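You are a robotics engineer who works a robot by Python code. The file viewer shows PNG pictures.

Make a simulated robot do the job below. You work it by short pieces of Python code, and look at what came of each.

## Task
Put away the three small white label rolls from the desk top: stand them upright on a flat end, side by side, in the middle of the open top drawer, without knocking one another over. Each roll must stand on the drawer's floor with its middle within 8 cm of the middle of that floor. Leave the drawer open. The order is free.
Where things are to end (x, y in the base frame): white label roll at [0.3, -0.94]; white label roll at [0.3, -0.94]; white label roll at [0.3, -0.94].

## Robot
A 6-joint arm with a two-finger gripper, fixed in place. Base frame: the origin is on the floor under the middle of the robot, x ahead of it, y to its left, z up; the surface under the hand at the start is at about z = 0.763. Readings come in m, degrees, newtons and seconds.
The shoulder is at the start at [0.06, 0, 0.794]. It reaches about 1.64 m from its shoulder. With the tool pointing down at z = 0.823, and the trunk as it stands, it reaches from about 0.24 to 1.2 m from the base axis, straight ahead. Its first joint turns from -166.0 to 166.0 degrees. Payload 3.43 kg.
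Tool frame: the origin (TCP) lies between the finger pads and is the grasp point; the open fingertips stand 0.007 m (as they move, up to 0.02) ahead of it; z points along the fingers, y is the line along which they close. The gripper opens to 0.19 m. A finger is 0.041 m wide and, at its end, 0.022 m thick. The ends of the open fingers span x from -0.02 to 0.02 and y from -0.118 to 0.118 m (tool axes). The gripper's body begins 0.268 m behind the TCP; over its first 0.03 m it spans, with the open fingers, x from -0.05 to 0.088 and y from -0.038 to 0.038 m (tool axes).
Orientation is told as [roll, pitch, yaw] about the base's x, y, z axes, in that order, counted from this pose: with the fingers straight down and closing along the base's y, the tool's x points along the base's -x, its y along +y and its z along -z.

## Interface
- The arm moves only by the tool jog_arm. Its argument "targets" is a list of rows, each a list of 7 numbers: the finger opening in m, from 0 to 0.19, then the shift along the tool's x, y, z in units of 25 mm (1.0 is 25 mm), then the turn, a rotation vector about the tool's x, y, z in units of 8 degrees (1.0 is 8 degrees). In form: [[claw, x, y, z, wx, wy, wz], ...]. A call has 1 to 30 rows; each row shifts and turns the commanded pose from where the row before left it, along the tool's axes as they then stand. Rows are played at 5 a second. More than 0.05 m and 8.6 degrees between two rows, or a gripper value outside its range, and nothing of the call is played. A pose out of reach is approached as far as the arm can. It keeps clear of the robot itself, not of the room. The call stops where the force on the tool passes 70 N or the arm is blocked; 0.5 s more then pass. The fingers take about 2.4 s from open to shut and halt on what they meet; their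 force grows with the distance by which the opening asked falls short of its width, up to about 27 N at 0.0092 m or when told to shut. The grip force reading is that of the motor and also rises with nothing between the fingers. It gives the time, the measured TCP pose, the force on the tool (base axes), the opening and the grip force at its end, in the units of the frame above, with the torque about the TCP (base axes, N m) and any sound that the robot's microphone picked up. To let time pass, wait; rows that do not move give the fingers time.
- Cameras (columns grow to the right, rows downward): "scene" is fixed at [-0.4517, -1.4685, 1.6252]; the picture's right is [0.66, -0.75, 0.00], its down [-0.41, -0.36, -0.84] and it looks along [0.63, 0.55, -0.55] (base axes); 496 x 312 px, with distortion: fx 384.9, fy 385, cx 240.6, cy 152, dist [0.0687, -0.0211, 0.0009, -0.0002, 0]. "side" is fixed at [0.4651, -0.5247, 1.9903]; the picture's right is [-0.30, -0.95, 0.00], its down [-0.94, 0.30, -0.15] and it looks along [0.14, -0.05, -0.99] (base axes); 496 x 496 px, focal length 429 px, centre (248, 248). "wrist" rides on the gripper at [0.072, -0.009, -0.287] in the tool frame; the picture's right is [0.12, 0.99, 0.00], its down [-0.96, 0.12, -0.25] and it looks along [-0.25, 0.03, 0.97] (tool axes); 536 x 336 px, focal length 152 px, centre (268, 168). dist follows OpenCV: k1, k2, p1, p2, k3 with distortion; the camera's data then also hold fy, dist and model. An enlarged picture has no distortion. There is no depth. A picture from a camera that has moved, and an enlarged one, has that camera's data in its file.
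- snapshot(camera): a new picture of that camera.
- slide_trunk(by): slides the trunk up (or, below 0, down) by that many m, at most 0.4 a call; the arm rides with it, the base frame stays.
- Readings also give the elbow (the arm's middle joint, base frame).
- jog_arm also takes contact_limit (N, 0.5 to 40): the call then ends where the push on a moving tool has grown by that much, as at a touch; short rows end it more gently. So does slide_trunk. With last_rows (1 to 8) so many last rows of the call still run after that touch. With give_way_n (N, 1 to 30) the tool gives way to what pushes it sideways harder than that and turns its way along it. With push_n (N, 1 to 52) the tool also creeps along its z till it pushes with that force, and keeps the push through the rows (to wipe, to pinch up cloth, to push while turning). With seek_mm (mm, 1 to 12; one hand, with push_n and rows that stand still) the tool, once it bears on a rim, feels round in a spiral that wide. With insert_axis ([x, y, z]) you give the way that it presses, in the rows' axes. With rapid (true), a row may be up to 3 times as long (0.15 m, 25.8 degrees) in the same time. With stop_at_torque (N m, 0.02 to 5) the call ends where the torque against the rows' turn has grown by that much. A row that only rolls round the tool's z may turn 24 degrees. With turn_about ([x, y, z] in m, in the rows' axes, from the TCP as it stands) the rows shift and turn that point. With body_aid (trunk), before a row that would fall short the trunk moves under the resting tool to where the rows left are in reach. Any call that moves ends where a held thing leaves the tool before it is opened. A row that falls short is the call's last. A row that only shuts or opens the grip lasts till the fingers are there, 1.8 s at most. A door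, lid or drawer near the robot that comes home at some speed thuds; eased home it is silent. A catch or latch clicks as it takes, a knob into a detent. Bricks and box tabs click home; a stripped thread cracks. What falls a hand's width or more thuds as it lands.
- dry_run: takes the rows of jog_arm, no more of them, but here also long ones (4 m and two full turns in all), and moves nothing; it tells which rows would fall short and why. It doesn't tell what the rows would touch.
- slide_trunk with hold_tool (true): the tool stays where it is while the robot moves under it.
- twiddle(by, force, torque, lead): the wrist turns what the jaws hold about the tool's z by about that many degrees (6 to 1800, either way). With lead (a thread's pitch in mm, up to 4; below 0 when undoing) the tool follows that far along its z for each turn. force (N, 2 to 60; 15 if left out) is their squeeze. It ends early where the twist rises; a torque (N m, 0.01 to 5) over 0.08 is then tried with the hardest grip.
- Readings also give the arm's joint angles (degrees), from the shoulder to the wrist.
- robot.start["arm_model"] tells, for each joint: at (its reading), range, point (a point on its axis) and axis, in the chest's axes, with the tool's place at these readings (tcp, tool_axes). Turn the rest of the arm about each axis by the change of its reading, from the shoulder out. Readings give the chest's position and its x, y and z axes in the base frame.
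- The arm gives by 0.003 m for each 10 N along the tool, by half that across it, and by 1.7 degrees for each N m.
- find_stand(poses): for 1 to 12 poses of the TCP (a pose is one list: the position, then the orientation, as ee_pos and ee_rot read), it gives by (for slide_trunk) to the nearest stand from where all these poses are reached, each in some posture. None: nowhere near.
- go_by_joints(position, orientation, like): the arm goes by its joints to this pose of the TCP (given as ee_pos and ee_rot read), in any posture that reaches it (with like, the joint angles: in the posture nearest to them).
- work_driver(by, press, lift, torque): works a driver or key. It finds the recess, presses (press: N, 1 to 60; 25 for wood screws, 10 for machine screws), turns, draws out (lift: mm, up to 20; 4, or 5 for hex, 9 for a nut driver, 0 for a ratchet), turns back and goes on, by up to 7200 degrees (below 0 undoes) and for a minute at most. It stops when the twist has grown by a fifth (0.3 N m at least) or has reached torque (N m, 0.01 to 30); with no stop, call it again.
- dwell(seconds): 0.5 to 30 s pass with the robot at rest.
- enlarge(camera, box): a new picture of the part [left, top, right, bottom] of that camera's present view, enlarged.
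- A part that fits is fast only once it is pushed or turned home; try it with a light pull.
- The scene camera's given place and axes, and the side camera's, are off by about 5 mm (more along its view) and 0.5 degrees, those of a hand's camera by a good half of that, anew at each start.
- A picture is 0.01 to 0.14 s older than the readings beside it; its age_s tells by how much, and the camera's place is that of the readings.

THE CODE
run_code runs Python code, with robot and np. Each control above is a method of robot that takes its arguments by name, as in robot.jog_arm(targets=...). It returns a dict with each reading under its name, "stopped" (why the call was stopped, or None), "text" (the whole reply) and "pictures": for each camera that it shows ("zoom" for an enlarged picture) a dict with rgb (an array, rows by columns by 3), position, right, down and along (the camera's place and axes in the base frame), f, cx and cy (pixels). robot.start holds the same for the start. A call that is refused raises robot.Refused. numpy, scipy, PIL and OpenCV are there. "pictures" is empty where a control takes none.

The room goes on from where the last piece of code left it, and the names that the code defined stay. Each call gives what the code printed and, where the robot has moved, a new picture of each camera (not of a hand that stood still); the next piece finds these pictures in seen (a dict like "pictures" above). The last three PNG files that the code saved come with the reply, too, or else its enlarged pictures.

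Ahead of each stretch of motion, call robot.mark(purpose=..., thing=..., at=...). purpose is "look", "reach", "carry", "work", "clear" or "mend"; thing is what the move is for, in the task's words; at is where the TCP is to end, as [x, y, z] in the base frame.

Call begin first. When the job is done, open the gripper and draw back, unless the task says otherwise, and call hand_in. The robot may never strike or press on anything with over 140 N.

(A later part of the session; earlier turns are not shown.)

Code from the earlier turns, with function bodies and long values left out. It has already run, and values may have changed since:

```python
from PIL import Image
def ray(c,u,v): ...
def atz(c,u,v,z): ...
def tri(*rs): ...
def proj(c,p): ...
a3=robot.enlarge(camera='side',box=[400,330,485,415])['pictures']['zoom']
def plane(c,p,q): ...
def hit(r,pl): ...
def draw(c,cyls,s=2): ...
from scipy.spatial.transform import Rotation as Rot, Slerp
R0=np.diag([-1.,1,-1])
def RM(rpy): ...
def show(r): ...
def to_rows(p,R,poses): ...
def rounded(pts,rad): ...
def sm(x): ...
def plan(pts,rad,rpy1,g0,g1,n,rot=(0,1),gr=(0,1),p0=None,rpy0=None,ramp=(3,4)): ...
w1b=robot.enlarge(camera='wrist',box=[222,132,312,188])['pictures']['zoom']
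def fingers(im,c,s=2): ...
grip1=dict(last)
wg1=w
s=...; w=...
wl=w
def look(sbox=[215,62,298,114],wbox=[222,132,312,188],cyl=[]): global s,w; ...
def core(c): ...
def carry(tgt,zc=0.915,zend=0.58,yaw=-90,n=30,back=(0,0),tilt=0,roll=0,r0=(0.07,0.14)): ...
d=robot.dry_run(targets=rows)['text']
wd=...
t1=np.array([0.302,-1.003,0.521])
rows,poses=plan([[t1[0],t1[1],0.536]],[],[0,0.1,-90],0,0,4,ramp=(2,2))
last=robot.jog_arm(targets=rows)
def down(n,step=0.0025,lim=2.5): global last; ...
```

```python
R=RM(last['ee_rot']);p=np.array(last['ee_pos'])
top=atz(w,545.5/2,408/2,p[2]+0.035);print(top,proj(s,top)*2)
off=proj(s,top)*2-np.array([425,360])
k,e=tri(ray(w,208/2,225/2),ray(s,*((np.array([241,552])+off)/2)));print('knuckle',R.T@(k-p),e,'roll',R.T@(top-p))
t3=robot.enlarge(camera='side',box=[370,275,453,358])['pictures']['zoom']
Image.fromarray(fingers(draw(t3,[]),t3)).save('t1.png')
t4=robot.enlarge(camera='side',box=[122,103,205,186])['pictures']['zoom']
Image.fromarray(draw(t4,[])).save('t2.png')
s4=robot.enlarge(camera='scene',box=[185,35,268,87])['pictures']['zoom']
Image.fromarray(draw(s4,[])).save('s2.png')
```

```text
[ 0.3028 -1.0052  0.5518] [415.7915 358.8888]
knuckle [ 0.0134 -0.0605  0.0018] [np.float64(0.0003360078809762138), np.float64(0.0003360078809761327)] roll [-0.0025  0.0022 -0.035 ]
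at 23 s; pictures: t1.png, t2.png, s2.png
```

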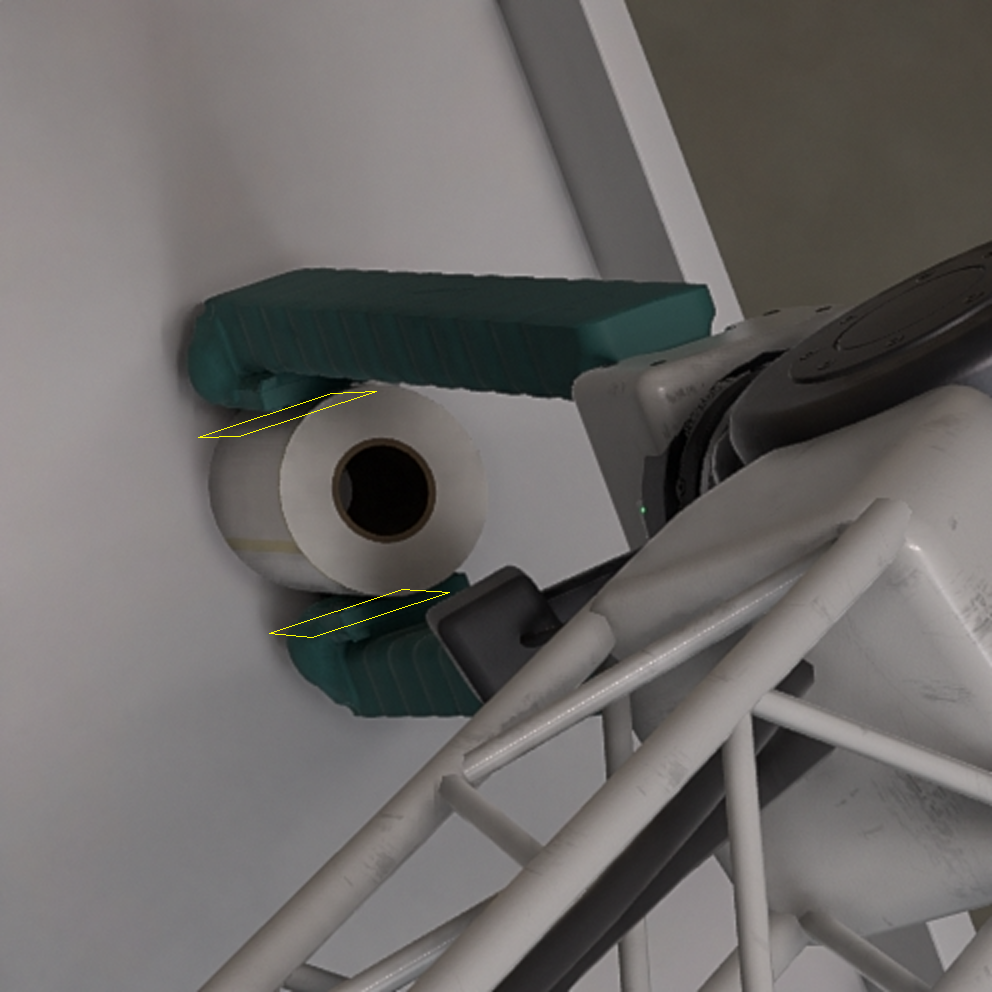

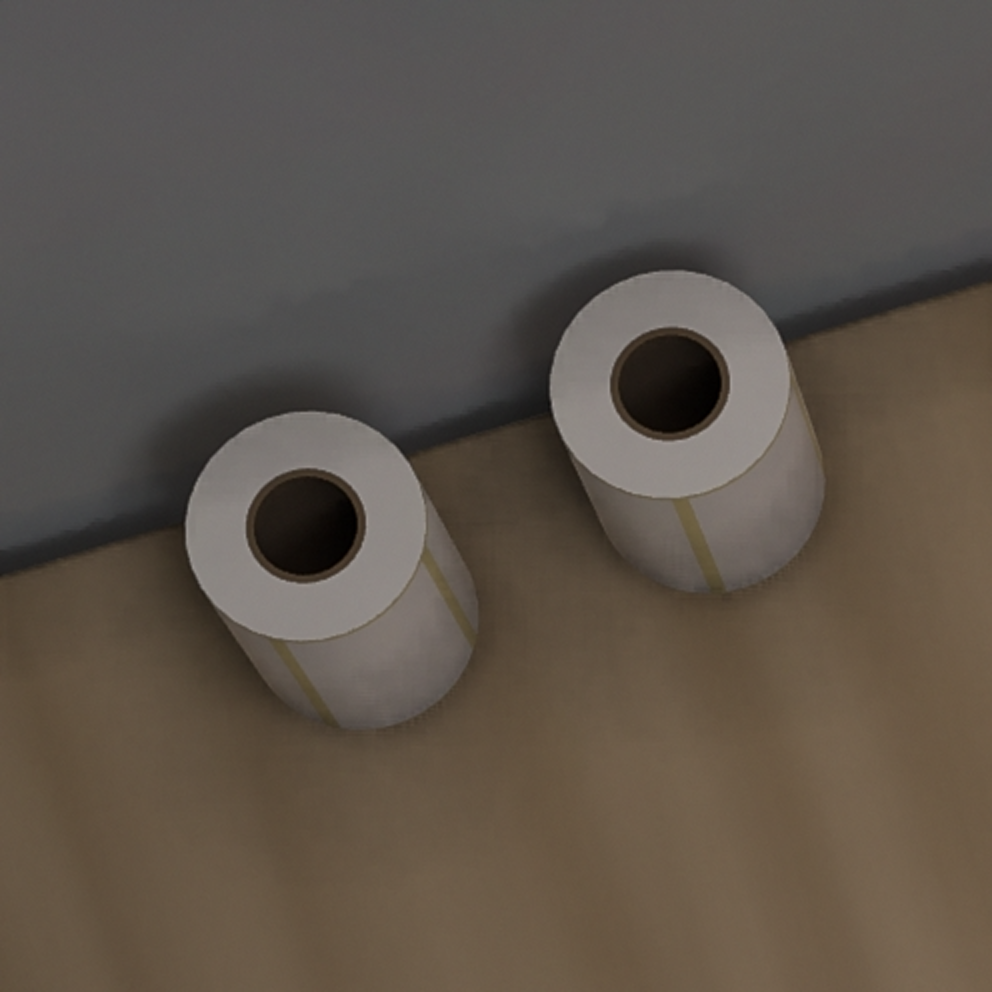

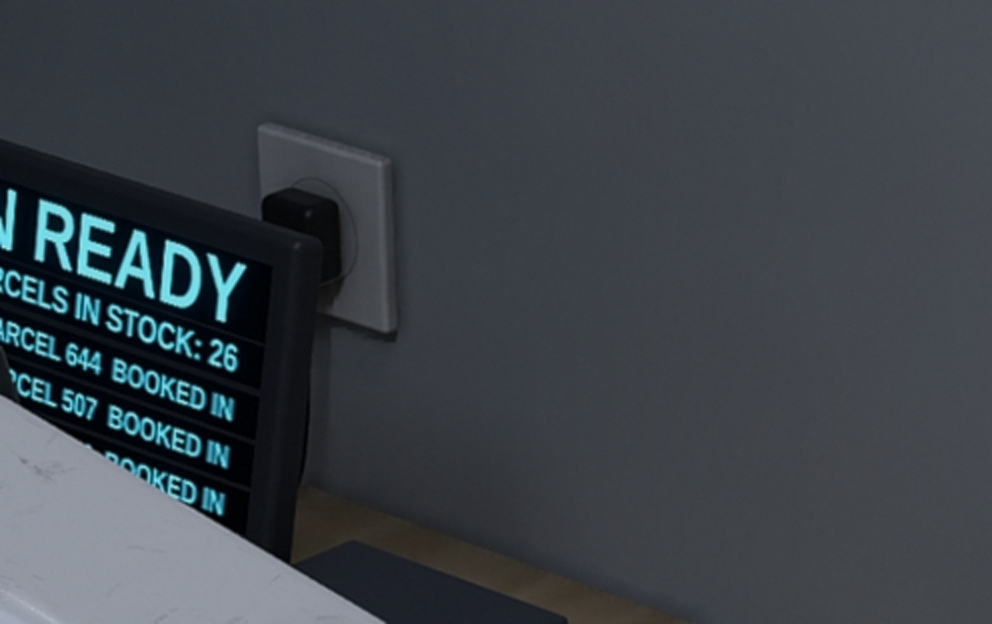

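```python
print('knuckles',atz(t3,205/2,302/2,0.515),atz(t3,303/2,268/2,0.515),atz(t3,355/2,714/2,0.515),'roll',atz(t3,384/2,490/2,0.5518))
r2=atz(t4,306/2,525.5/2,0.821);r3=atz(t4,670/2,383.5/2,0.821);print(r2,r3,np.linalg.norm(r2-r3),np.linalg.norm(atz(t4,186/2,525/2,0.821)-atz(t4,427/2,525/2,0.821)))
print('desk edge',atz(t4,0,576/2,0.76),atz(t4,992/2,282/2,0.76),'dark',atz(t4,0,553/2,0.76),atz(t4,992/2,259/2,0.76))
gw=grip1['pictures'].get('wrist');print(gw is not None)
sw=robot.start['pictures']['wrist']
if gw is not None:
    print(tri(ray(gw,452,299),ray(s4,386/2,162/2)),tri(ray(gw,502,304),ray(s4,258/2,127/2)),tri(ray(gw,414,251),ray(s4,389/2,333/2)))
    Image.fromarray(gw['rgb'][235:325,400:520]).resize((960,720),Image.BICUBIC).save('k.png')
    Image.fromarray(sw['rgb'][235:295,295:375]).resize((960,720),Image.BICUBIC).save('k2.png')
```

```text
knuckles [ 0.3663 -0.9921  0.515 ] [ 0.367  -1.0222  0.515 ] [ 0.2451 -0.9924  0.515 ] roll [ 0.3053 -1.0098  0.5518]
[ 1.0019 -0.3923  0.821 ] [ 1.0102 -0.4854  0.821 ] 0.09345228869912225 0.05772377407897138
desk edge [ 1.0401 -0.3084  0.76  ] [ 1.0402 -0.5689  0.76  ] dark [ 1.046 -0.31   0.76 ] [ 1.0461 -0.5706  0.76  ]
False
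at 23 s; pictures: none, as the robot has not moved
```

```python
Image.fromarray(sw['rgb'][235:295,295:375]).resize((960,720),Image.BICUBIC).save('k2.png')
print(tri(ray(sw,318,276),ray(s4,386/2,162/2)),tri(ray(sw,311.5,252),ray(s4,389/2,333/2)))
d=(r3-r2)[:2]
for yaw in (5,-15,-20,-25,-30,-35):
  for offx in (0,0.004):
    for op in (0.066,0.072):
        a=np.radians(yaw);ex=np.array([np.cos(a),np.sin(a)]);ey=np.array([-np.sin(a),np.cos(a)])
        out=[]
        for hw in (0.0155,0.0205):
            poly=[(-.0205,0),(.0205,0),(.0205,.022),(hw,.0325),(-hw,.0325),(-.0205,.022)]
            P=np.concatenate([np.linspace(poly[i],poly[(i+1)%6],30) for i in range(6)])
            F=np.concatenate([np.outer(P[:,0]-offx,ex)+sg*np.outer(P[:,1]+op/2,ey) for sg in (1,-1)])
            out+=[round((np.linalg.norm(F-d,axis=1).min()-.029)*1000,1),round(F[:,0].max()*1000,1)]
        print(yaw,offx,op,out)
```

```text
(array([1.0659, 0.0376, 0.9193]), [np.float64(0.0028296428270131197), np.float64(0.0028296428270128027)]) (array([1.0612, 0.0388, 0.8346]), [np.float64(0.0005808847343428617), np.float64(0.0005808847343431982)])
5 0 0.066 [np.float64(-1.0), np.float64(25.2), np.float64(-1.0), np.float64(26.1)]
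5 0 0.072 [np.float64(-4.0), np.float64(25.5), np.float64(-4.0), np.float64(26.4)]
5 0.004 0.066 [np.float64(-1.0), np.float64(21.2), np.float64(-1.0), np.float64(22.1)]
5 0.004 0.072 [np.float64(-4.0), np.float64(21.5), np.float64(-4.0), np.float64(22.4)]
-15 0 0.066 [np.float64(-1.2), np.float64(34.0), np.float64(-3.9), np.float64(36.8)]
-15 0 0.072 [np.float64(-3.6), np.float64(34.8), np.float64(-6.5), np.float64(37.5)]
-15 0.004 0.066 [np.float64(1.3), np.float64(30.2), np.float64(-1.8), np.float64(32.9)]
-15 0.004 0.072 [np.float64(-0.8), np.float64(30.9), np.float64(-4.2), np.float64(33.7)]
-20 0 0.066 [np.float64(1.8), np.float64(38.1), np.float64(-1.9), np.float64(41.7)]
-20 0 0.072 [np.float64(0.0), np.float64(39.1), np.float64(-4.0), np.float64(42.7)]
-20 0.004 0.066 [np.float64(5.0), np.float64(34.3), np.float64(1.0), np.float64(37.9)]
-20 0.004 0.072 [np.float64(3.4), np.float64(35.3), np.float64(-0.8), np.float64(38.9)]
-25 0 0.066 [np.float64(5.9), np.float64(41.8), np.float64(1.5), np.float64(46.3)]
-25 0 0.072 [np.float64(4.6), np.float64(43.1), np.float64(0.1), np.float64(47.5)]
-25 0.004 0.066 [np.float64(9.5), np.float64(38.2), np.float64(5.0), np.float64(42.6)]
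-25 0.004 0.072 [np.float64(8.2), np.float64(39.5), np.float64(3.8), np.float64(43.9)]
-30 0 0.066 [np.float64(10.2), np.float64(46.2), np.float64(6.0), np.float64(50.5)]
-30 0 0.072 [np.float64(8.9), np.float64(47.7), np.float64(5.2), np.float64(52.0)]
-30 0.004 0.066 [np.float64(13.8), np.float64(42.7), np.float64(9.8), np.float64(47.0)]
-30 0.004 0.072 [np.float64(12.6), np.float64(44.2), np.float64(9.1), np.float64(48.5)]
-35 0 0.066 [np.float64(14.0), np.float64(50.3), np.float64(11.1), np.float64(54.4)]
-35 0 0.072 [np.float64(12.9), np.float64(52.0), np.float64(10.8), np.float64(56.1)]
-35 0.004 0.066 [np.float64(17.7), np.float64(47.0), np.float64(15.1), np.float64(51.1)]
-35 0.004 0.072 [np.float64(16.7), np.float64(48.7), np.float64(14.8), np.float64(52.8)]
at 23 s; pictures: k2.png
```

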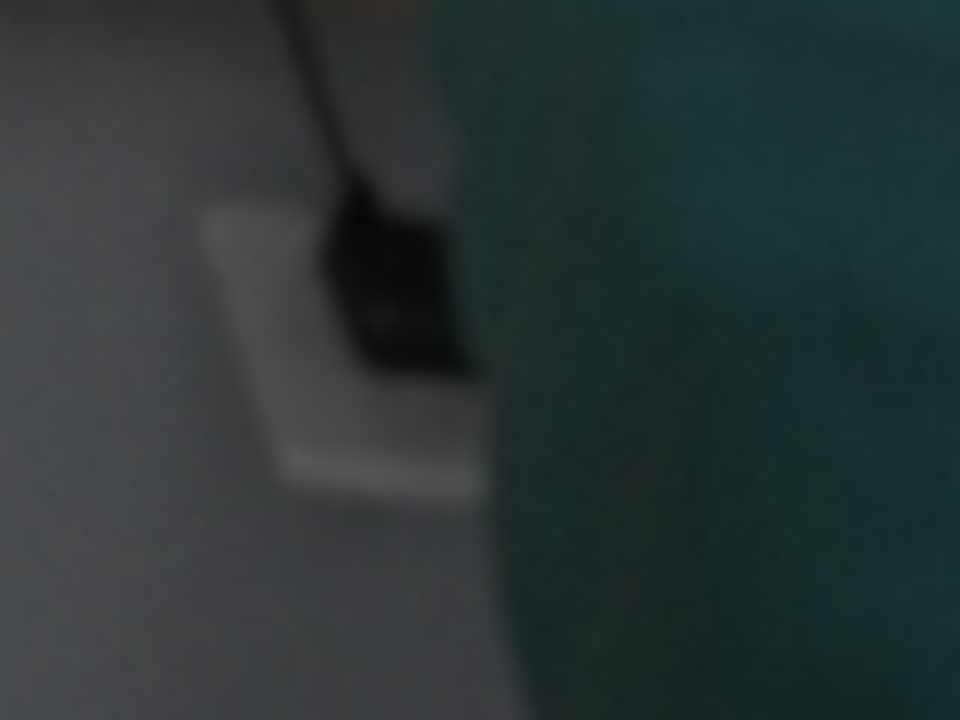

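```python
gw=dict(wg1);gw.update(f=152.5,cx=268,cy=168)
print(tri(ray(gw,414,251),ray(s4,389/2,333/2)),tri(ray(gw,414,251),ray(sw,311.5,252)))
place1=dict(last)
R2=np.array([0.9995,-0.3892,0.821]);R3=R2+(r3-r2)
rpy2=[0,-7,-32];Q=RM(rpy2)
g2=np.array([R2[0],R2[1],0.786])
pre=g2+[0,0,0.072]
p=np.array(last['ee_pos'])
up=p+[0,0,0.075]
rowsA=[[0.076,0,0,0,0,0,0]]+plan([up],[],last['ee_rot'],0.076,0.076,4,ramp=(3,1))[0]
rowsB,poses=plan([[p[0],p[1],0.91],[pre[0],pre[1],0.96],pre],[(0.25,0.25),(0.12,0.08)],rpy2,0.076,0.076,30,rot=(0.1,0.9),p0=up,ramp=(2,4))
for q,Q_,g in poses: print(q)
print(robot.dry_run(targets=rowsA+rowsB[:25])['text'])
```

```text
(array([1.0514, 0.0369, 0.8449]), [np.float64(0.00892249253271141), np.float64(0.008922492532711575)]) (array([1.0366, 0.0272, 0.8607]), [np.float64(0.0005216863388754887), np.float64(0.0005216863388756639)])
len 0.075 max step 0.0294 max turn 0.00
len 1.224 max step 0.0448 max turn 4.01
[ 0.3006 -1.0025  0.6075]
[ 0.3006 -1.0025  0.6456]
[ 0.3014 -1.0018  0.6904]
[ 0.3056 -0.9981  0.7349]
[ 0.3144 -0.9904  0.7781]
[ 0.329  -0.9776  0.8185]
[ 0.3497 -0.9595  0.8537]
[ 0.3759 -0.9364  0.8817]
[ 0.406  -0.91    0.9018]
[ 0.4382 -0.8817  0.9146]
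[ 0.4715 -0.8525  0.9216]
[ 0.5051 -0.823   0.9246]
[ 0.5388 -0.7935  0.927 ]
[ 0.5724 -0.764   0.9294]
[ 0.6061 -0.7344  0.9319]
[ 0.6398 -0.7049  0.9343]
[ 0.6734 -0.6753  0.9367]
[ 0.7071 -0.6458  0.9391]
[ 0.7407 -0.6163  0.9415]
[ 0.7744 -0.5867  0.9439]
[ 0.8081 -0.5572  0.9463]
[ 0.8417 -0.5277  0.9487]
[ 0.8754 -0.4981  0.9511]
[ 0.909  -0.4686  0.9535]
[ 0.9427 -0.4391  0.9525]
[ 0.9748 -0.4108  0.94  ]
[ 0.9951 -0.3931  0.911 ]
[ 0.9994 -0.3892  0.8827]
[ 0.9995 -0.3892  0.8647]
[ 0.9995 -0.3892  0.858 ]
every row is in reach
at 23 s; pictures: scene, wrist, side
```

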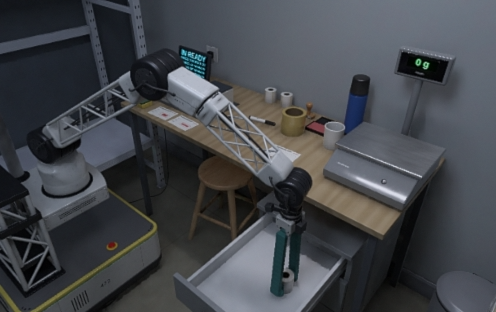

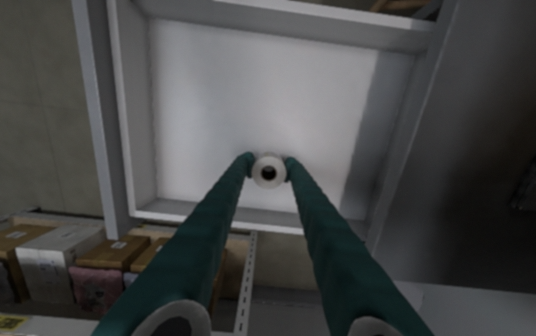

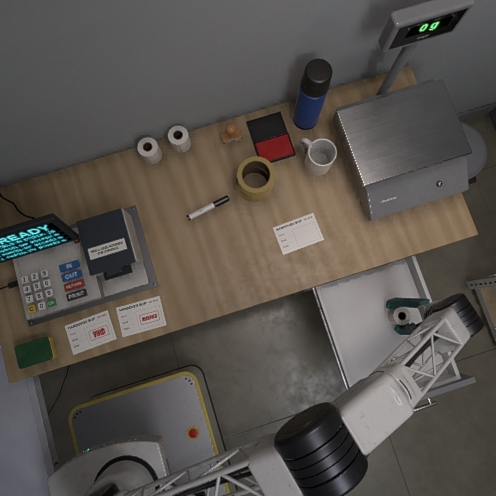

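```python
Rs=RM(robot.start['ee_rot']);ps=np.array(robot.start['ee_pos'])
def wcam(pos,rpy):
    R=RM(rpy);c=dict(f=152.5,cx=268,cy=168,position=np.array(pos)+R@Rs.T@(sw['position']-ps))
    for k in ('right','down','along'): c[k]=R@Rs.T@sw[k]
    return c
def full(c): d=dict(c);d.update(f=152.5,cx=268,cy=168);return d
A,B,C=full(w1b),full(wg1),full(wl);D=wcam([0.8954,-0.3011,0.86],[-0.1,0.1,-0.1]);E=wcam([0.8898,-0.3016,0.7858],[0,0.1,-0.1])
sc=dict(s4);sc['position']=s4['position']+np.array([-0.0053,0.003,0.005])
bl=[ray(A,388,228),ray(B,414,251),ray(C,393,225),ray(D,405,246),ray(E,442,284),ray(sw,311.5,252)]
tl=[ray(A,415,260),ray(B,452,298),ray(C,414,250),ray(D,449,285),ray(sw,318.5,273)]
for L,q in ((bl,(389/2,333/2)),(tl,(386/2,162/2))):
    P,e=tri(*L);print(P,np.round(e,4));P,e=tri(*L,ray(sc,*q));print(P,np.round(e,4))
for x in (1.035,1.045,1.055,1.065):
    print(x,[hit(r,(np.array([x,0,0]),np.array([1,0,0])))[1:] for r in (bl[1],bl[4],bl[5],ray(sc,389/2,333/2),tl[1],tl[4],ray(sc,386/2,162/2))])
print(wg1['f'],wg1['cx'],wg1['cy'])
```

```text
[1.042  0.0289 0.8578] [0.0013 0.0035 0.003  0.0025 0.007  0.0015]
[1.0462 0.0335 0.8523] [0.0002 0.0047 0.0034 0.0012 0.0078 0.0023 0.0074]
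[1.0409 0.029  0.9366] [0.0016 0.0013 0.0045 0.0078 0.002 ]
[1.0427 0.0302 0.9345] [0.0024 0.0018 0.004  0.0083 0.0019 0.0057]
1.035 [array([0.0259, 0.8613]), array([0.0087, 0.8732]), array([0.026 , 0.8632]), array([0.0202, 0.851 ]), array([0.0234, 0.9381]), array([0.0247, 0.9406]), array([0.0184, 0.9338])]
1.045 [array([0.0381, 0.8539]), array([0.0235, 0.8639]), array([0.0311, 0.852 ]), array([0.0302, 0.8457]), array([0.0356, 0.9336]), array([0.0297, 0.9314]), array([0.0283, 0.9291])]
1.055 [array([0.0504, 0.8464]), array([0.0383, 0.8547]), array([0.0361, 0.8408]), array([0.0401, 0.8405]), array([0.0478, 0.9291]), array([0.0348, 0.9222]), array([0.0383, 0.9245])]
1.065 [array([0.0627, 0.839 ]), array([0.053 , 0.8454]), array([0.0412, 0.8296]), array([0.0501, 0.8353]), array([0.06  , 0.9246]), array([0.0398, 0.913 ]), array([0.0482, 0.9198])]
908.4 274.0 215.6
at 23 s; pictures: none, as the robot has not moved
```

```python
rpy2=[0,-8,-25];Q=RM(rpy2)
ex=np.array([np.cos(np.radians(-25)),np.sin(np.radians(-25)),0])
g2=np.array([R2[0],R2[1],0.786])-0.004*ex
pre=g2-Q[:,2]*0.068
p=np.array(last['ee_pos'])
up=p+[0,0,0.075]
rowsA=[[0.076,0,0,0,0,0,0]]+plan([up],[],last['ee_rot'],0.076,0.076,4,ramp=(3,1))[0]
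robot.mark(purpose='clear',thing='white label roll',at=list(map(float,up)))
last=robot.jog_arm(targets=rowsA);show(last)
wr1=robot.enlarge(camera='wrist',box=[218,125,318,188])['pictures']['zoom']
Image.fromarray(draw(wr1,[(np.array([0.3028,-1.0052,0.551]),0.029,0.061)])).save('wr.png')
if last['stopped'] is None and last['gripper_width']>0.07:
    rowsB,poses=plan([[p[0],p[1],0.91],pre-Q[:,2]*0.10,pre],[(0.25,0.25),(0.12,0.08)],rpy2,0.071,0.071,30,rot=(0.1,0.88),ramp=(2,5))
    robot.mark(purpose='reach',thing='white label roll',at=list(map(float,g2)))
    last=robot.jog_arm(targets=rowsB);show(last)
    look(sbox=[230,62,313,114],wbox=[205,130,315,199],cyl=[(R2,0.029,0.061),(R3,0.029,0.061)])
```

```text
len 0.075 max step 0.0294 max turn 0.00
stopped None; time_s 25.3; ee_pos [0.3023, -1.0007, 0.5906]; ee_rot [0.0, 0.3, -89.9]; wrist_force [0.2, 0.5, 0.1]; ft_torque [0.01, 0.02, -0.02]; gripper_width 0.0764; grasp_force 0.2; joint angles [76.4, 48.9, 0.0, 71.2, 0.1, 60.0, 13.4]; elbow [0.1916, -0.5494, 1.2204]; 
["joints allow a turn about the tool's z of: [150.0, -180.0]"]
len 1.213 max step 0.0453 max turn 4.68
stopped None; time_s 31.6; ee_pos [0.9872, -0.3838, 0.8496]; ee_rot [0.0, -7.9, -25.2]; wrist_force [0.5, -0.5, -0.3]; ft_torque [0.03, 0.03, -0.04]; gripper_width 0.0713; grasp_force 0.1; joint angles [22.3, 34.5, 0.0, 70.7, -0.5, 66.8, 2.9]; elbow [0.4692, -0.1692, 1.352]; 
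["joints allow a turn about the tool's z of: [170.0, -170.0]"]
at 32 s; pictures: scene, wrist, side, wr.png, w1.png, s1.png
```

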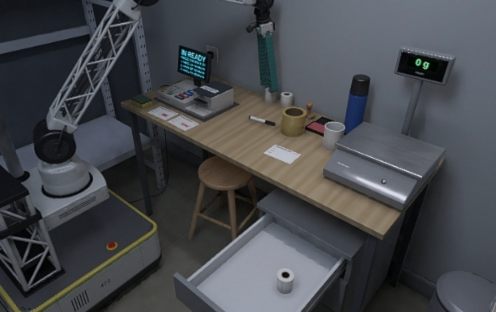

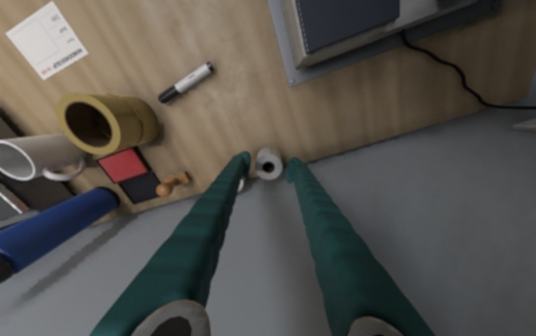

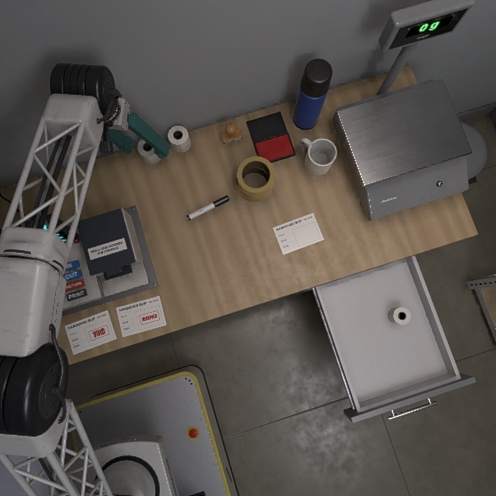

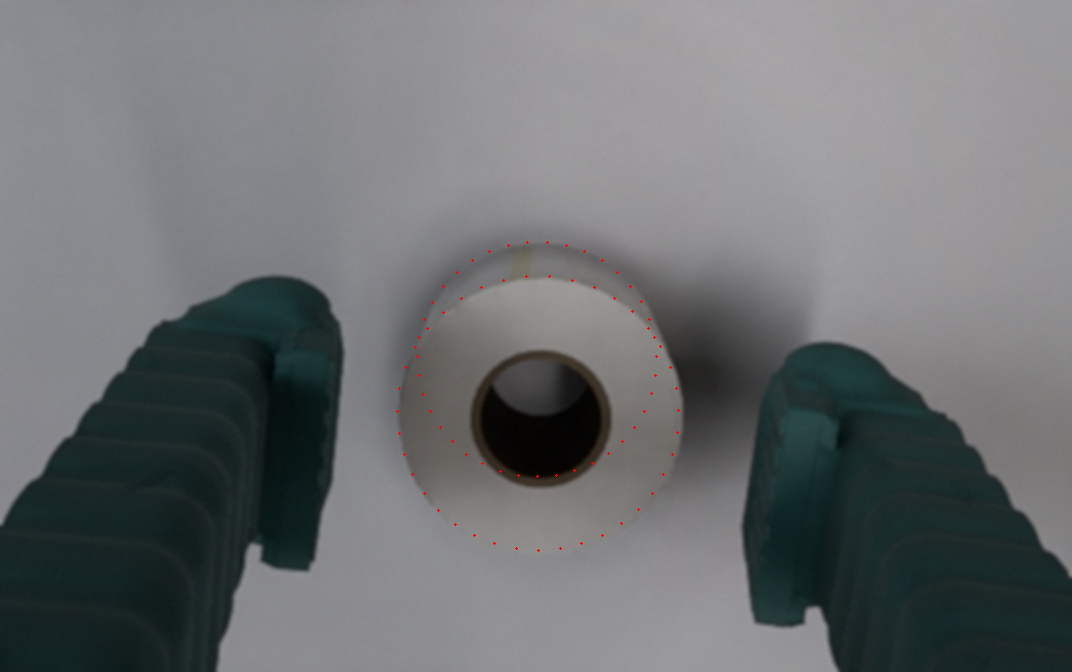

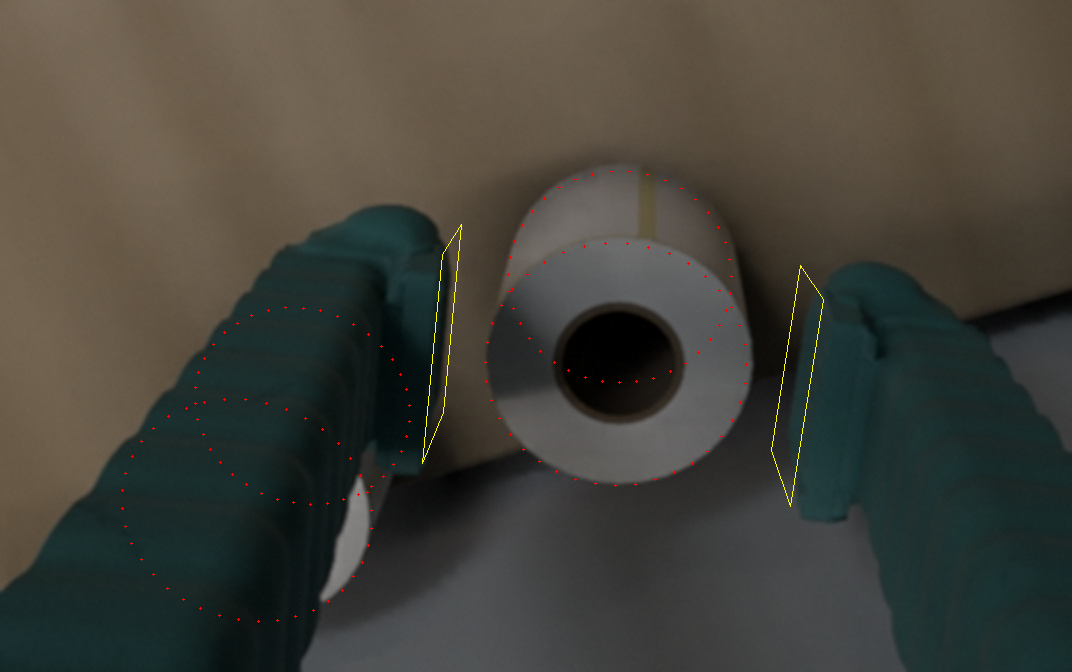

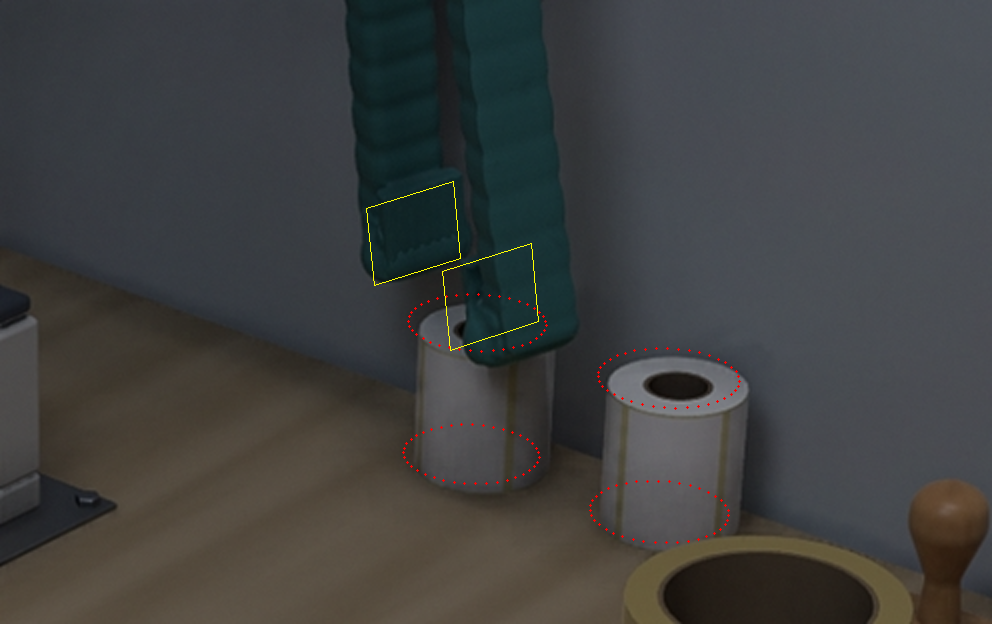

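```python
R=RM(last['ee_rot']);p=np.array(last['ee_pos'])
e=atz(w,619.5/2,362/2,0.821);print(e,R.T@(e-p))
tgt=np.array([e[0],e[1],0.7865])-0.005*ex-0.0008*R[:,1];print(tgt,R.T@(tgt-p))
robot.mark(purpose='reach',thing='white label roll',at=list(map(float,tgt)))
rows,poses=plan([tgt],[],last['ee_rot'],0.071,0.071,13,ramp=(1,1))
last=robot.jog_arm(targets=rows,contact_limit=4);show(last)
if last['stopped'] is None and last['ee_pos'][2]<0.7885:
    last=robot.jog_arm(targets=[[0.0,0,0,0,0,0,0]]);show(last)
look(sbox=[230,62,313,114],wbox=[218,135,318,198],cyl=[(R2,0.029,0.061),(R3,0.029,0.061)])
t5=robot.enlarge(camera='side',box=[112,103,195,186])['pictures']['zoom']
Image.fromarray(draw(t5,[(r2,0.029,0.061),(r3,0.029,0.061)])).save('t2.png')
```

```text
[ 0.9985 -0.3879  0.821 ] [-0.0079  0.0011  0.03  ]
[ 0.9936 -0.3865  0.7865] [0.0018 0.0002 0.0635]
len 0.063 max step 0.0052 max turn 0.00
stopped None; time_s 34.7; ee_pos [0.9938, -0.3865, 0.7871]; ee_rot [0.0, -8.0, -25.2]; wrist_force [0.7, -0.4, 0.6]; ft_torque [-0.01, 0.0, -0.01]; gripper_width 0.0713; grasp_force 0.1; joint angles [22.3, 36.3, 0.0, 74.4, -0.5, 61.3, 3.0]; elbow [0.4829, -0.1741, 1.3377]; 
["joints allow a turn about the tool's z of: [170.0, -170.0]"]
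stopped None; time_s 36.0; ee_pos [0.994, -0.3867, 0.7869]; ee_rot [-0.1, -8.0, -25.2]; wrist_force [-0.2, -0.5, 0.7]; ft_torque [-0.03, -0.04, 0.0]; gripper_width 0.0584; grasp_force 26.2; joint angles [22.3, 36.4, 0.0, 74.4, -0.5, 61.2, 3.0]; elbow [0.4849, -0.1747, 1.3354]; 
['mean force: [-0.19, 0.31, 0.28]', "joints allow a turn about the tool's z of: [170.0, -170.0]"]
at 36 s; pictures: scene, wrist, side, w1.png, s1.png, t2.png
```

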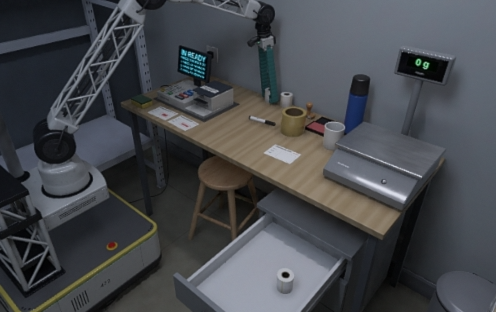

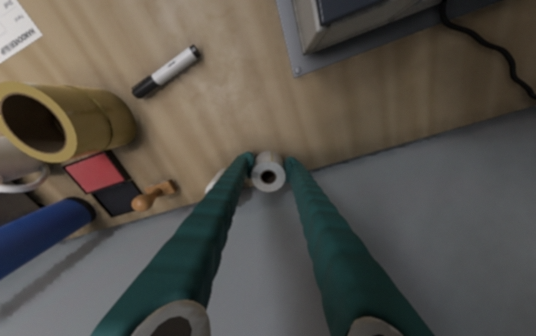

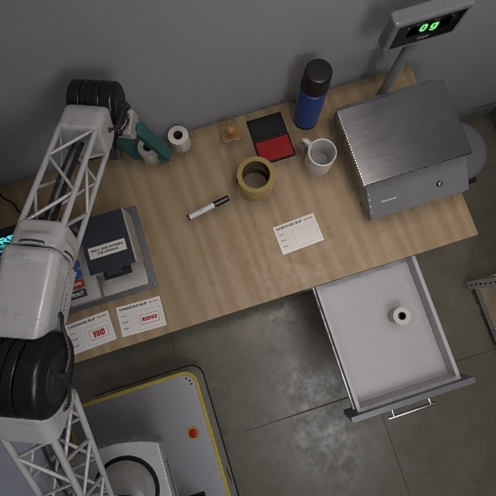

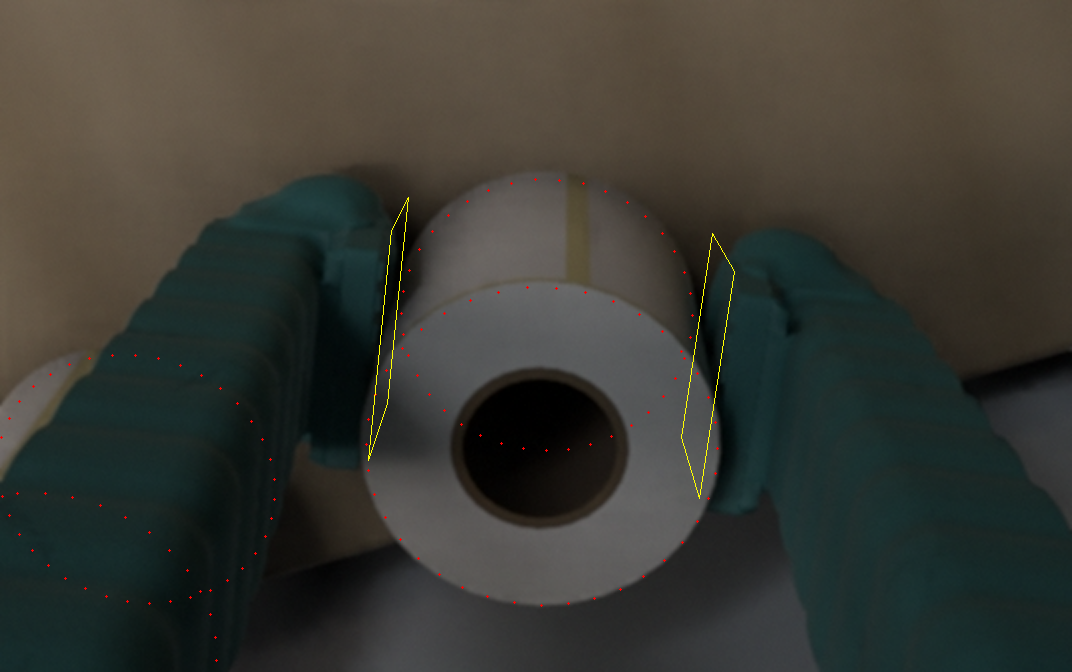

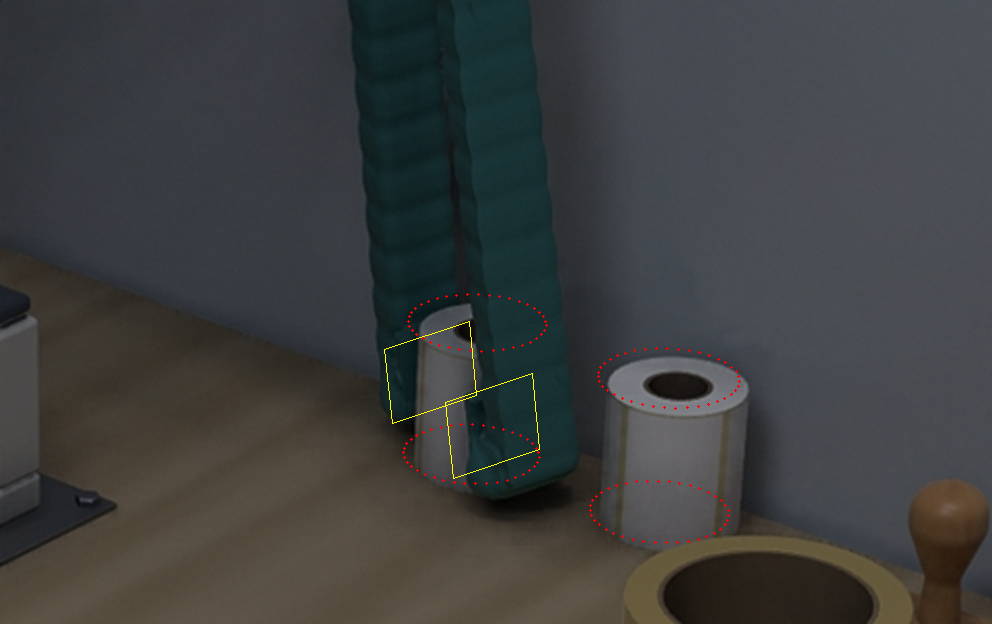

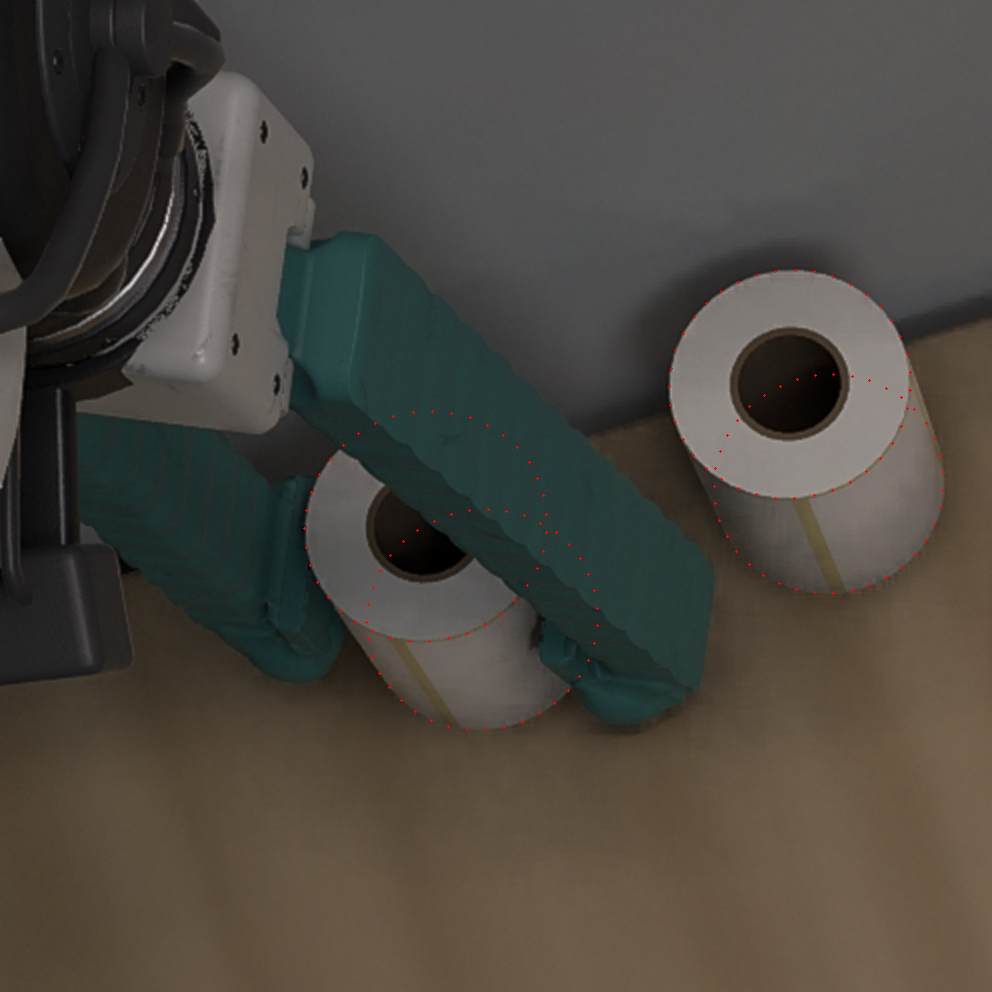

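```python
R=RM(last['ee_rot']);p=np.array(last['ee_pos'])
top=atz(w,539.5/2,447/2,0.821);loc2=R.T@(top-p);print(loc2)
c0=core(w);print(c0)
P1=np.array([0.3028,-1.0052,0.551])
P2=P1+[0,0.0645,0]
t2p=P2-RM([0,-8,-90])@loc2;print(t2p)
robot.mark(purpose='carry',thing='white label roll',at=list(map(float,t2p)))
rows,poses=plan([p-R[:,2]*0.035],[],last['ee_rot'],0,0,5,ramp=(3,1))
last=robot.jog_arm(targets=rows);show(last)
w=robot.enlarge(camera='wrist',box=[218,135,318,198])['pictures']['zoom'];c1_=core(w);print(c1_)
ok=last['stopped'] is None and len(c0)==len(c1_)==1 and np.linalg.norm(np.array(c0[0][0])-c1_[0][0])<2 and abs(c0[0][1]-c1_[0][1])<1
if ok:
    rows,poses=carry(t2p,zc=0.93,zend=0.59,tilt=-8,back=(-0.02,0.004))
    d=robot.dry_run(targets=rows)['text'];print(d)
    if 'every row is in reach' in d:
        last=robot.jog_arm(targets=rows);show(last)
    look(sbox=[235,225,345,294],wbox=[218,135,318,198],cyl=[(P1,0.029,0.061)])
else:
    look(sbox=[230,62,313,114],wbox=[218,135,318,198])
```

```text
[-0.0098 -0.0003 -0.0331]
[([268.9, 223.4], 42.2)]
[ 0.3031 -0.9356  0.5169]
len 0.035 max step 0.0106 max turn 0.00
stopped None; time_s 37.4; ee_pos [0.9909, -0.3847, 0.8215]; ee_rot [0.0, -8.0, -25.2]; wrist_force [0.4, -0.2, -0.8]; ft_torque [0.01, 0.05, 0.04]; gripper_width 0.0584; grasp_force 25.9; joint angles [22.3, 35.2, 0.0, 72.6, -0.5, 64.2, 3.0]; elbow [0.4704, -0.1696, 1.3434]; 
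["joints allow a turn about the tool's z of: [170.0, -170.0]"]
[]
at 37 s; pictures: scene, wrist, side, w1.png, s1.png
```

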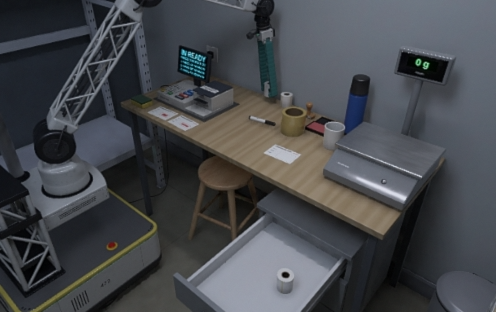

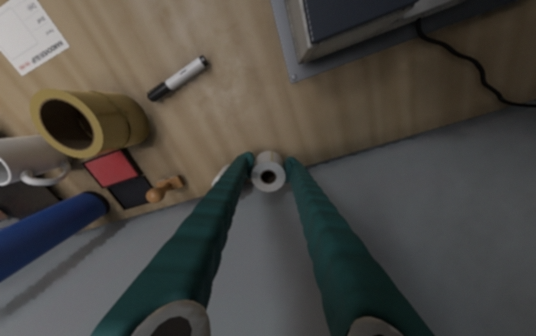

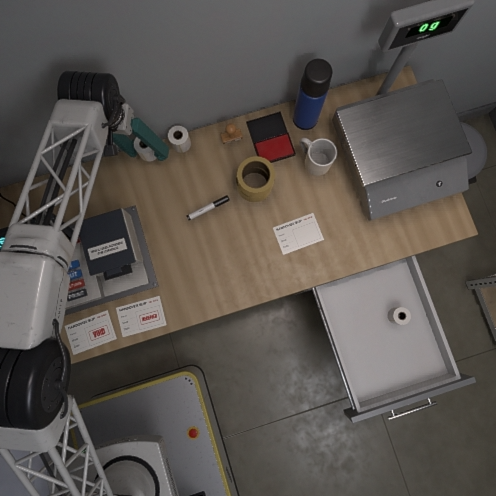

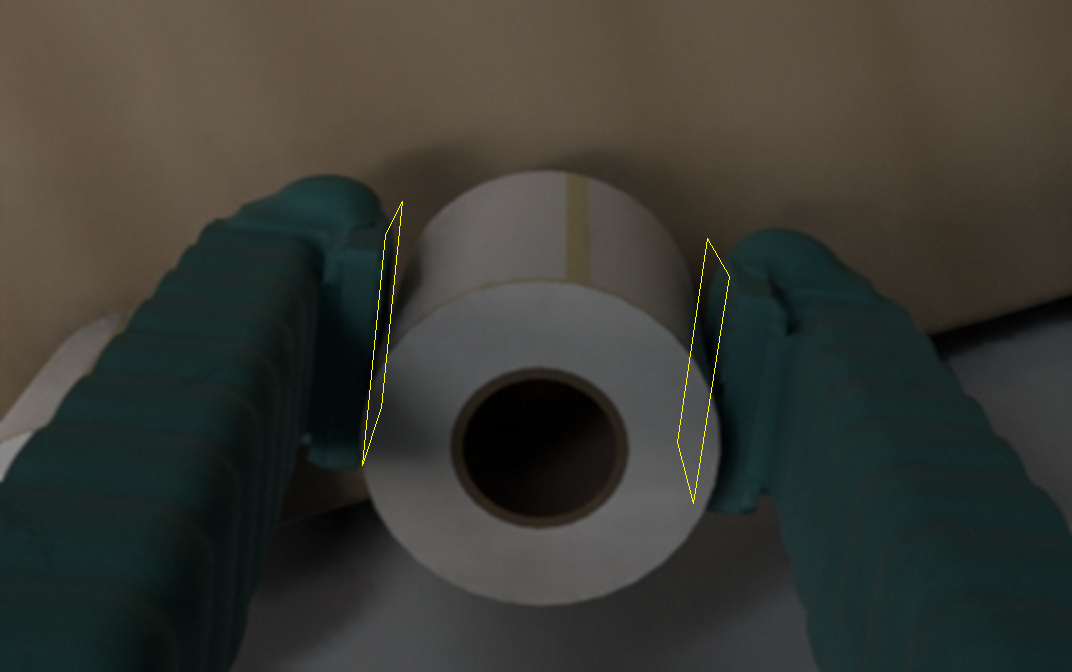

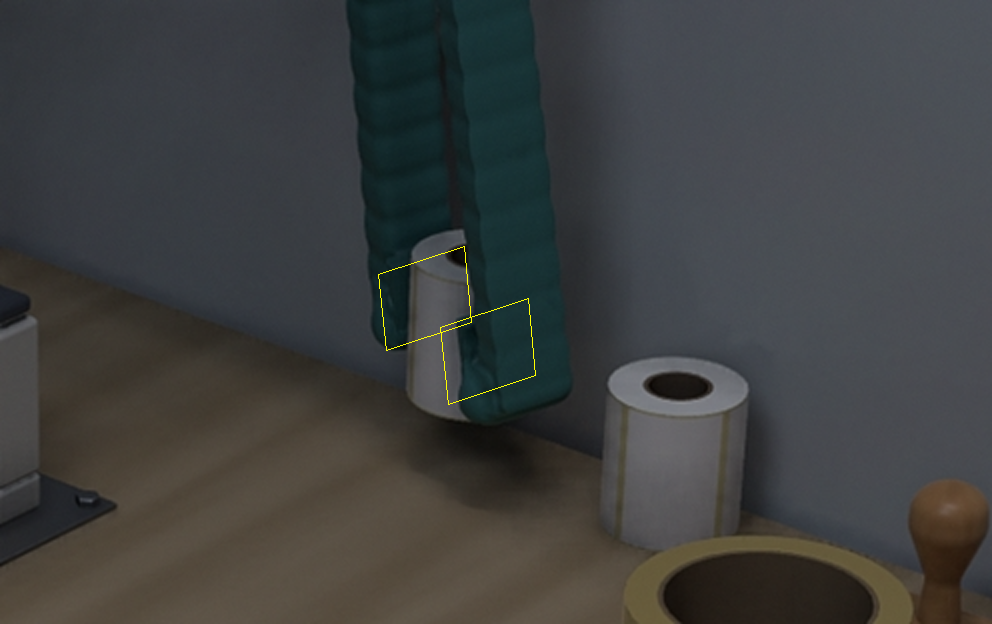

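```python
rows,poses=carry(t2p,zc=0.93,zend=0.595,tilt=-8,back=(-0.02,0.004))
d=robot.dry_run(targets=rows)['text'];print(d)
if 'every row is in reach' in d:
    robot.mark(purpose='carry',thing='white label roll',at=list(map(float,t2p)))
    last=robot.jog_arm(targets=rows);show(last)
look(sbox=[235,228,345,297],wbox=[208,140,328,215],cyl=[(P1,0.029,0.061)])
```

```text
len 1.155 max step 0.0448 max turn 4.48
every row is in reach
stopped None; time_s 44.1; ee_pos [0.3035, -0.9386, 0.598]; ee_rot [-0.1, -8.5, -89.7]; wrist_force [0.5, 0.0, -0.7]; ft_torque [0.01, 0.02, -0.02]; gripper_width 0.0584; grasp_force 25.5; joint angles [74.5, 39.9, 0.0, 90.7, -3.4, 41.3, 17.5]; elbow [0.1936, -0.475, 1.309]; 
["joints allow a turn about the tool's z of: [150.0, -190.0]"]
at 44 s; pictures: scene, wrist, side, w1.png, s1.png
```

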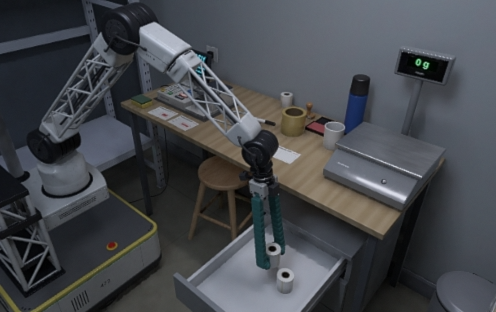

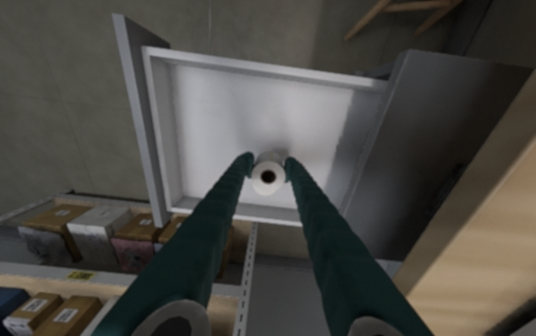

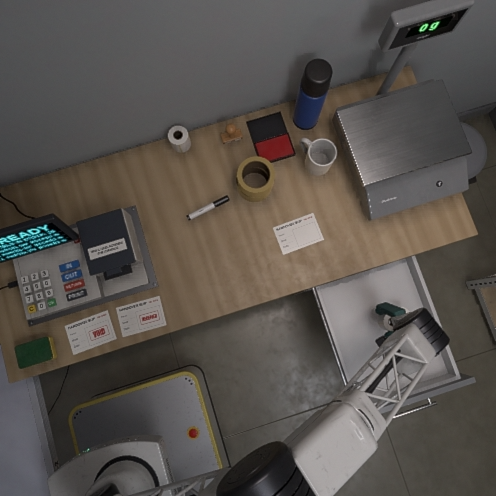

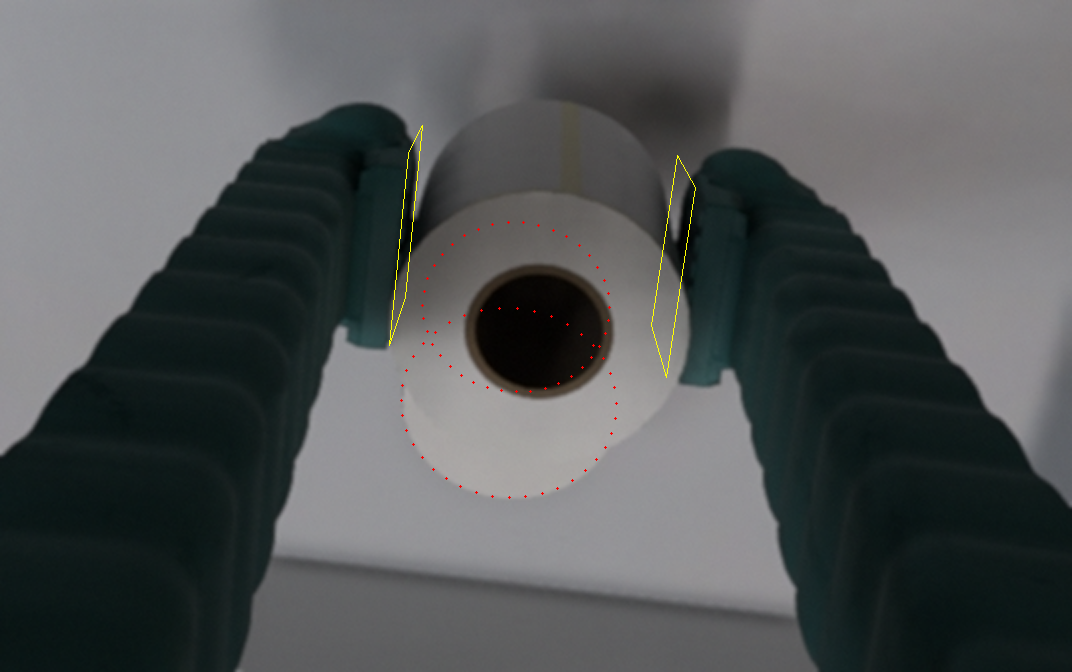

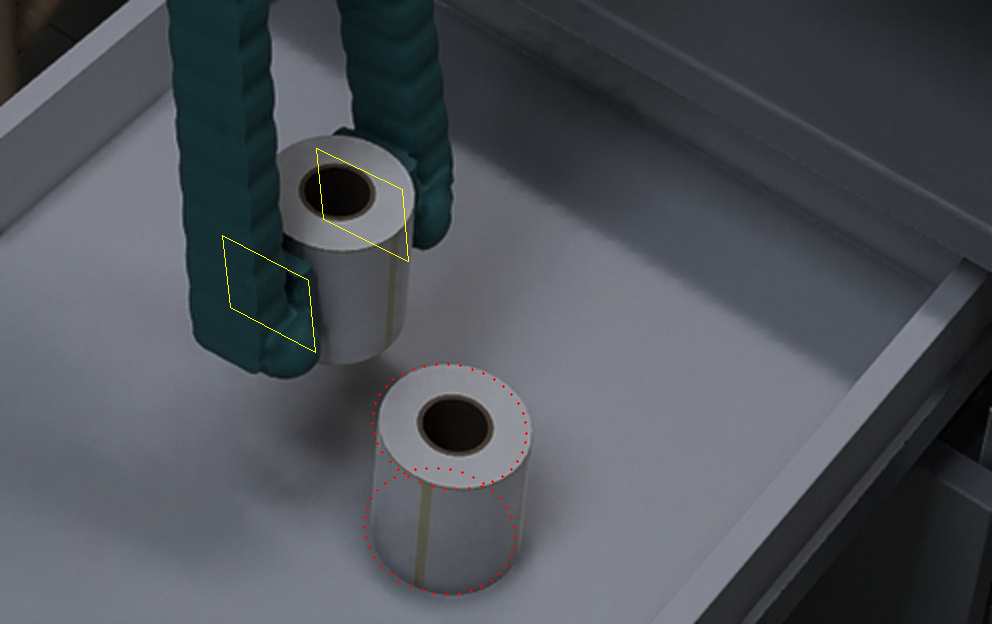

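```python
Mc=Rs.T@np.c_[sw['right'],sw['down'],sw['along']];oc=Rs.T@(sw['position']-ps)
def pose_from(c):
    R=np.c_[c['right'],c['down'],c['along']]@np.linalg.inv(Mc)
    return c['position']-R@oc,Rot.from_matrix(R@R0).as_euler('xyz',degrees=True)
print(pose_from(w))
sn=robot.snapshot(camera='wrist');print([k for k in sn if k!='pictures'])
pn,rn=pose_from(w)
held=atz(w,539.5/2,331.5/2,pn[2]+0.034);print('held',held,'gap',np.linalg.norm((held-P1)[:2])-0.058)
hs=atz(s,337/2,192/2,pn[2]+0.034)-atz(s,455/2,425/2,0.551);print('scene rel',hs)
```

```text
(array([ 0.3042, -0.9377,  0.5992]), array([ -0.0306,  -8.3428, -89.6113]))
['stopped', 'text', 'taken']
held [ 0.3046 -0.9421  0.6332] gap 0.005110850775801194
scene rel [0.0002 0.0608 0.0822]
at 44 s; pictures: none, as the robot has not moved
```

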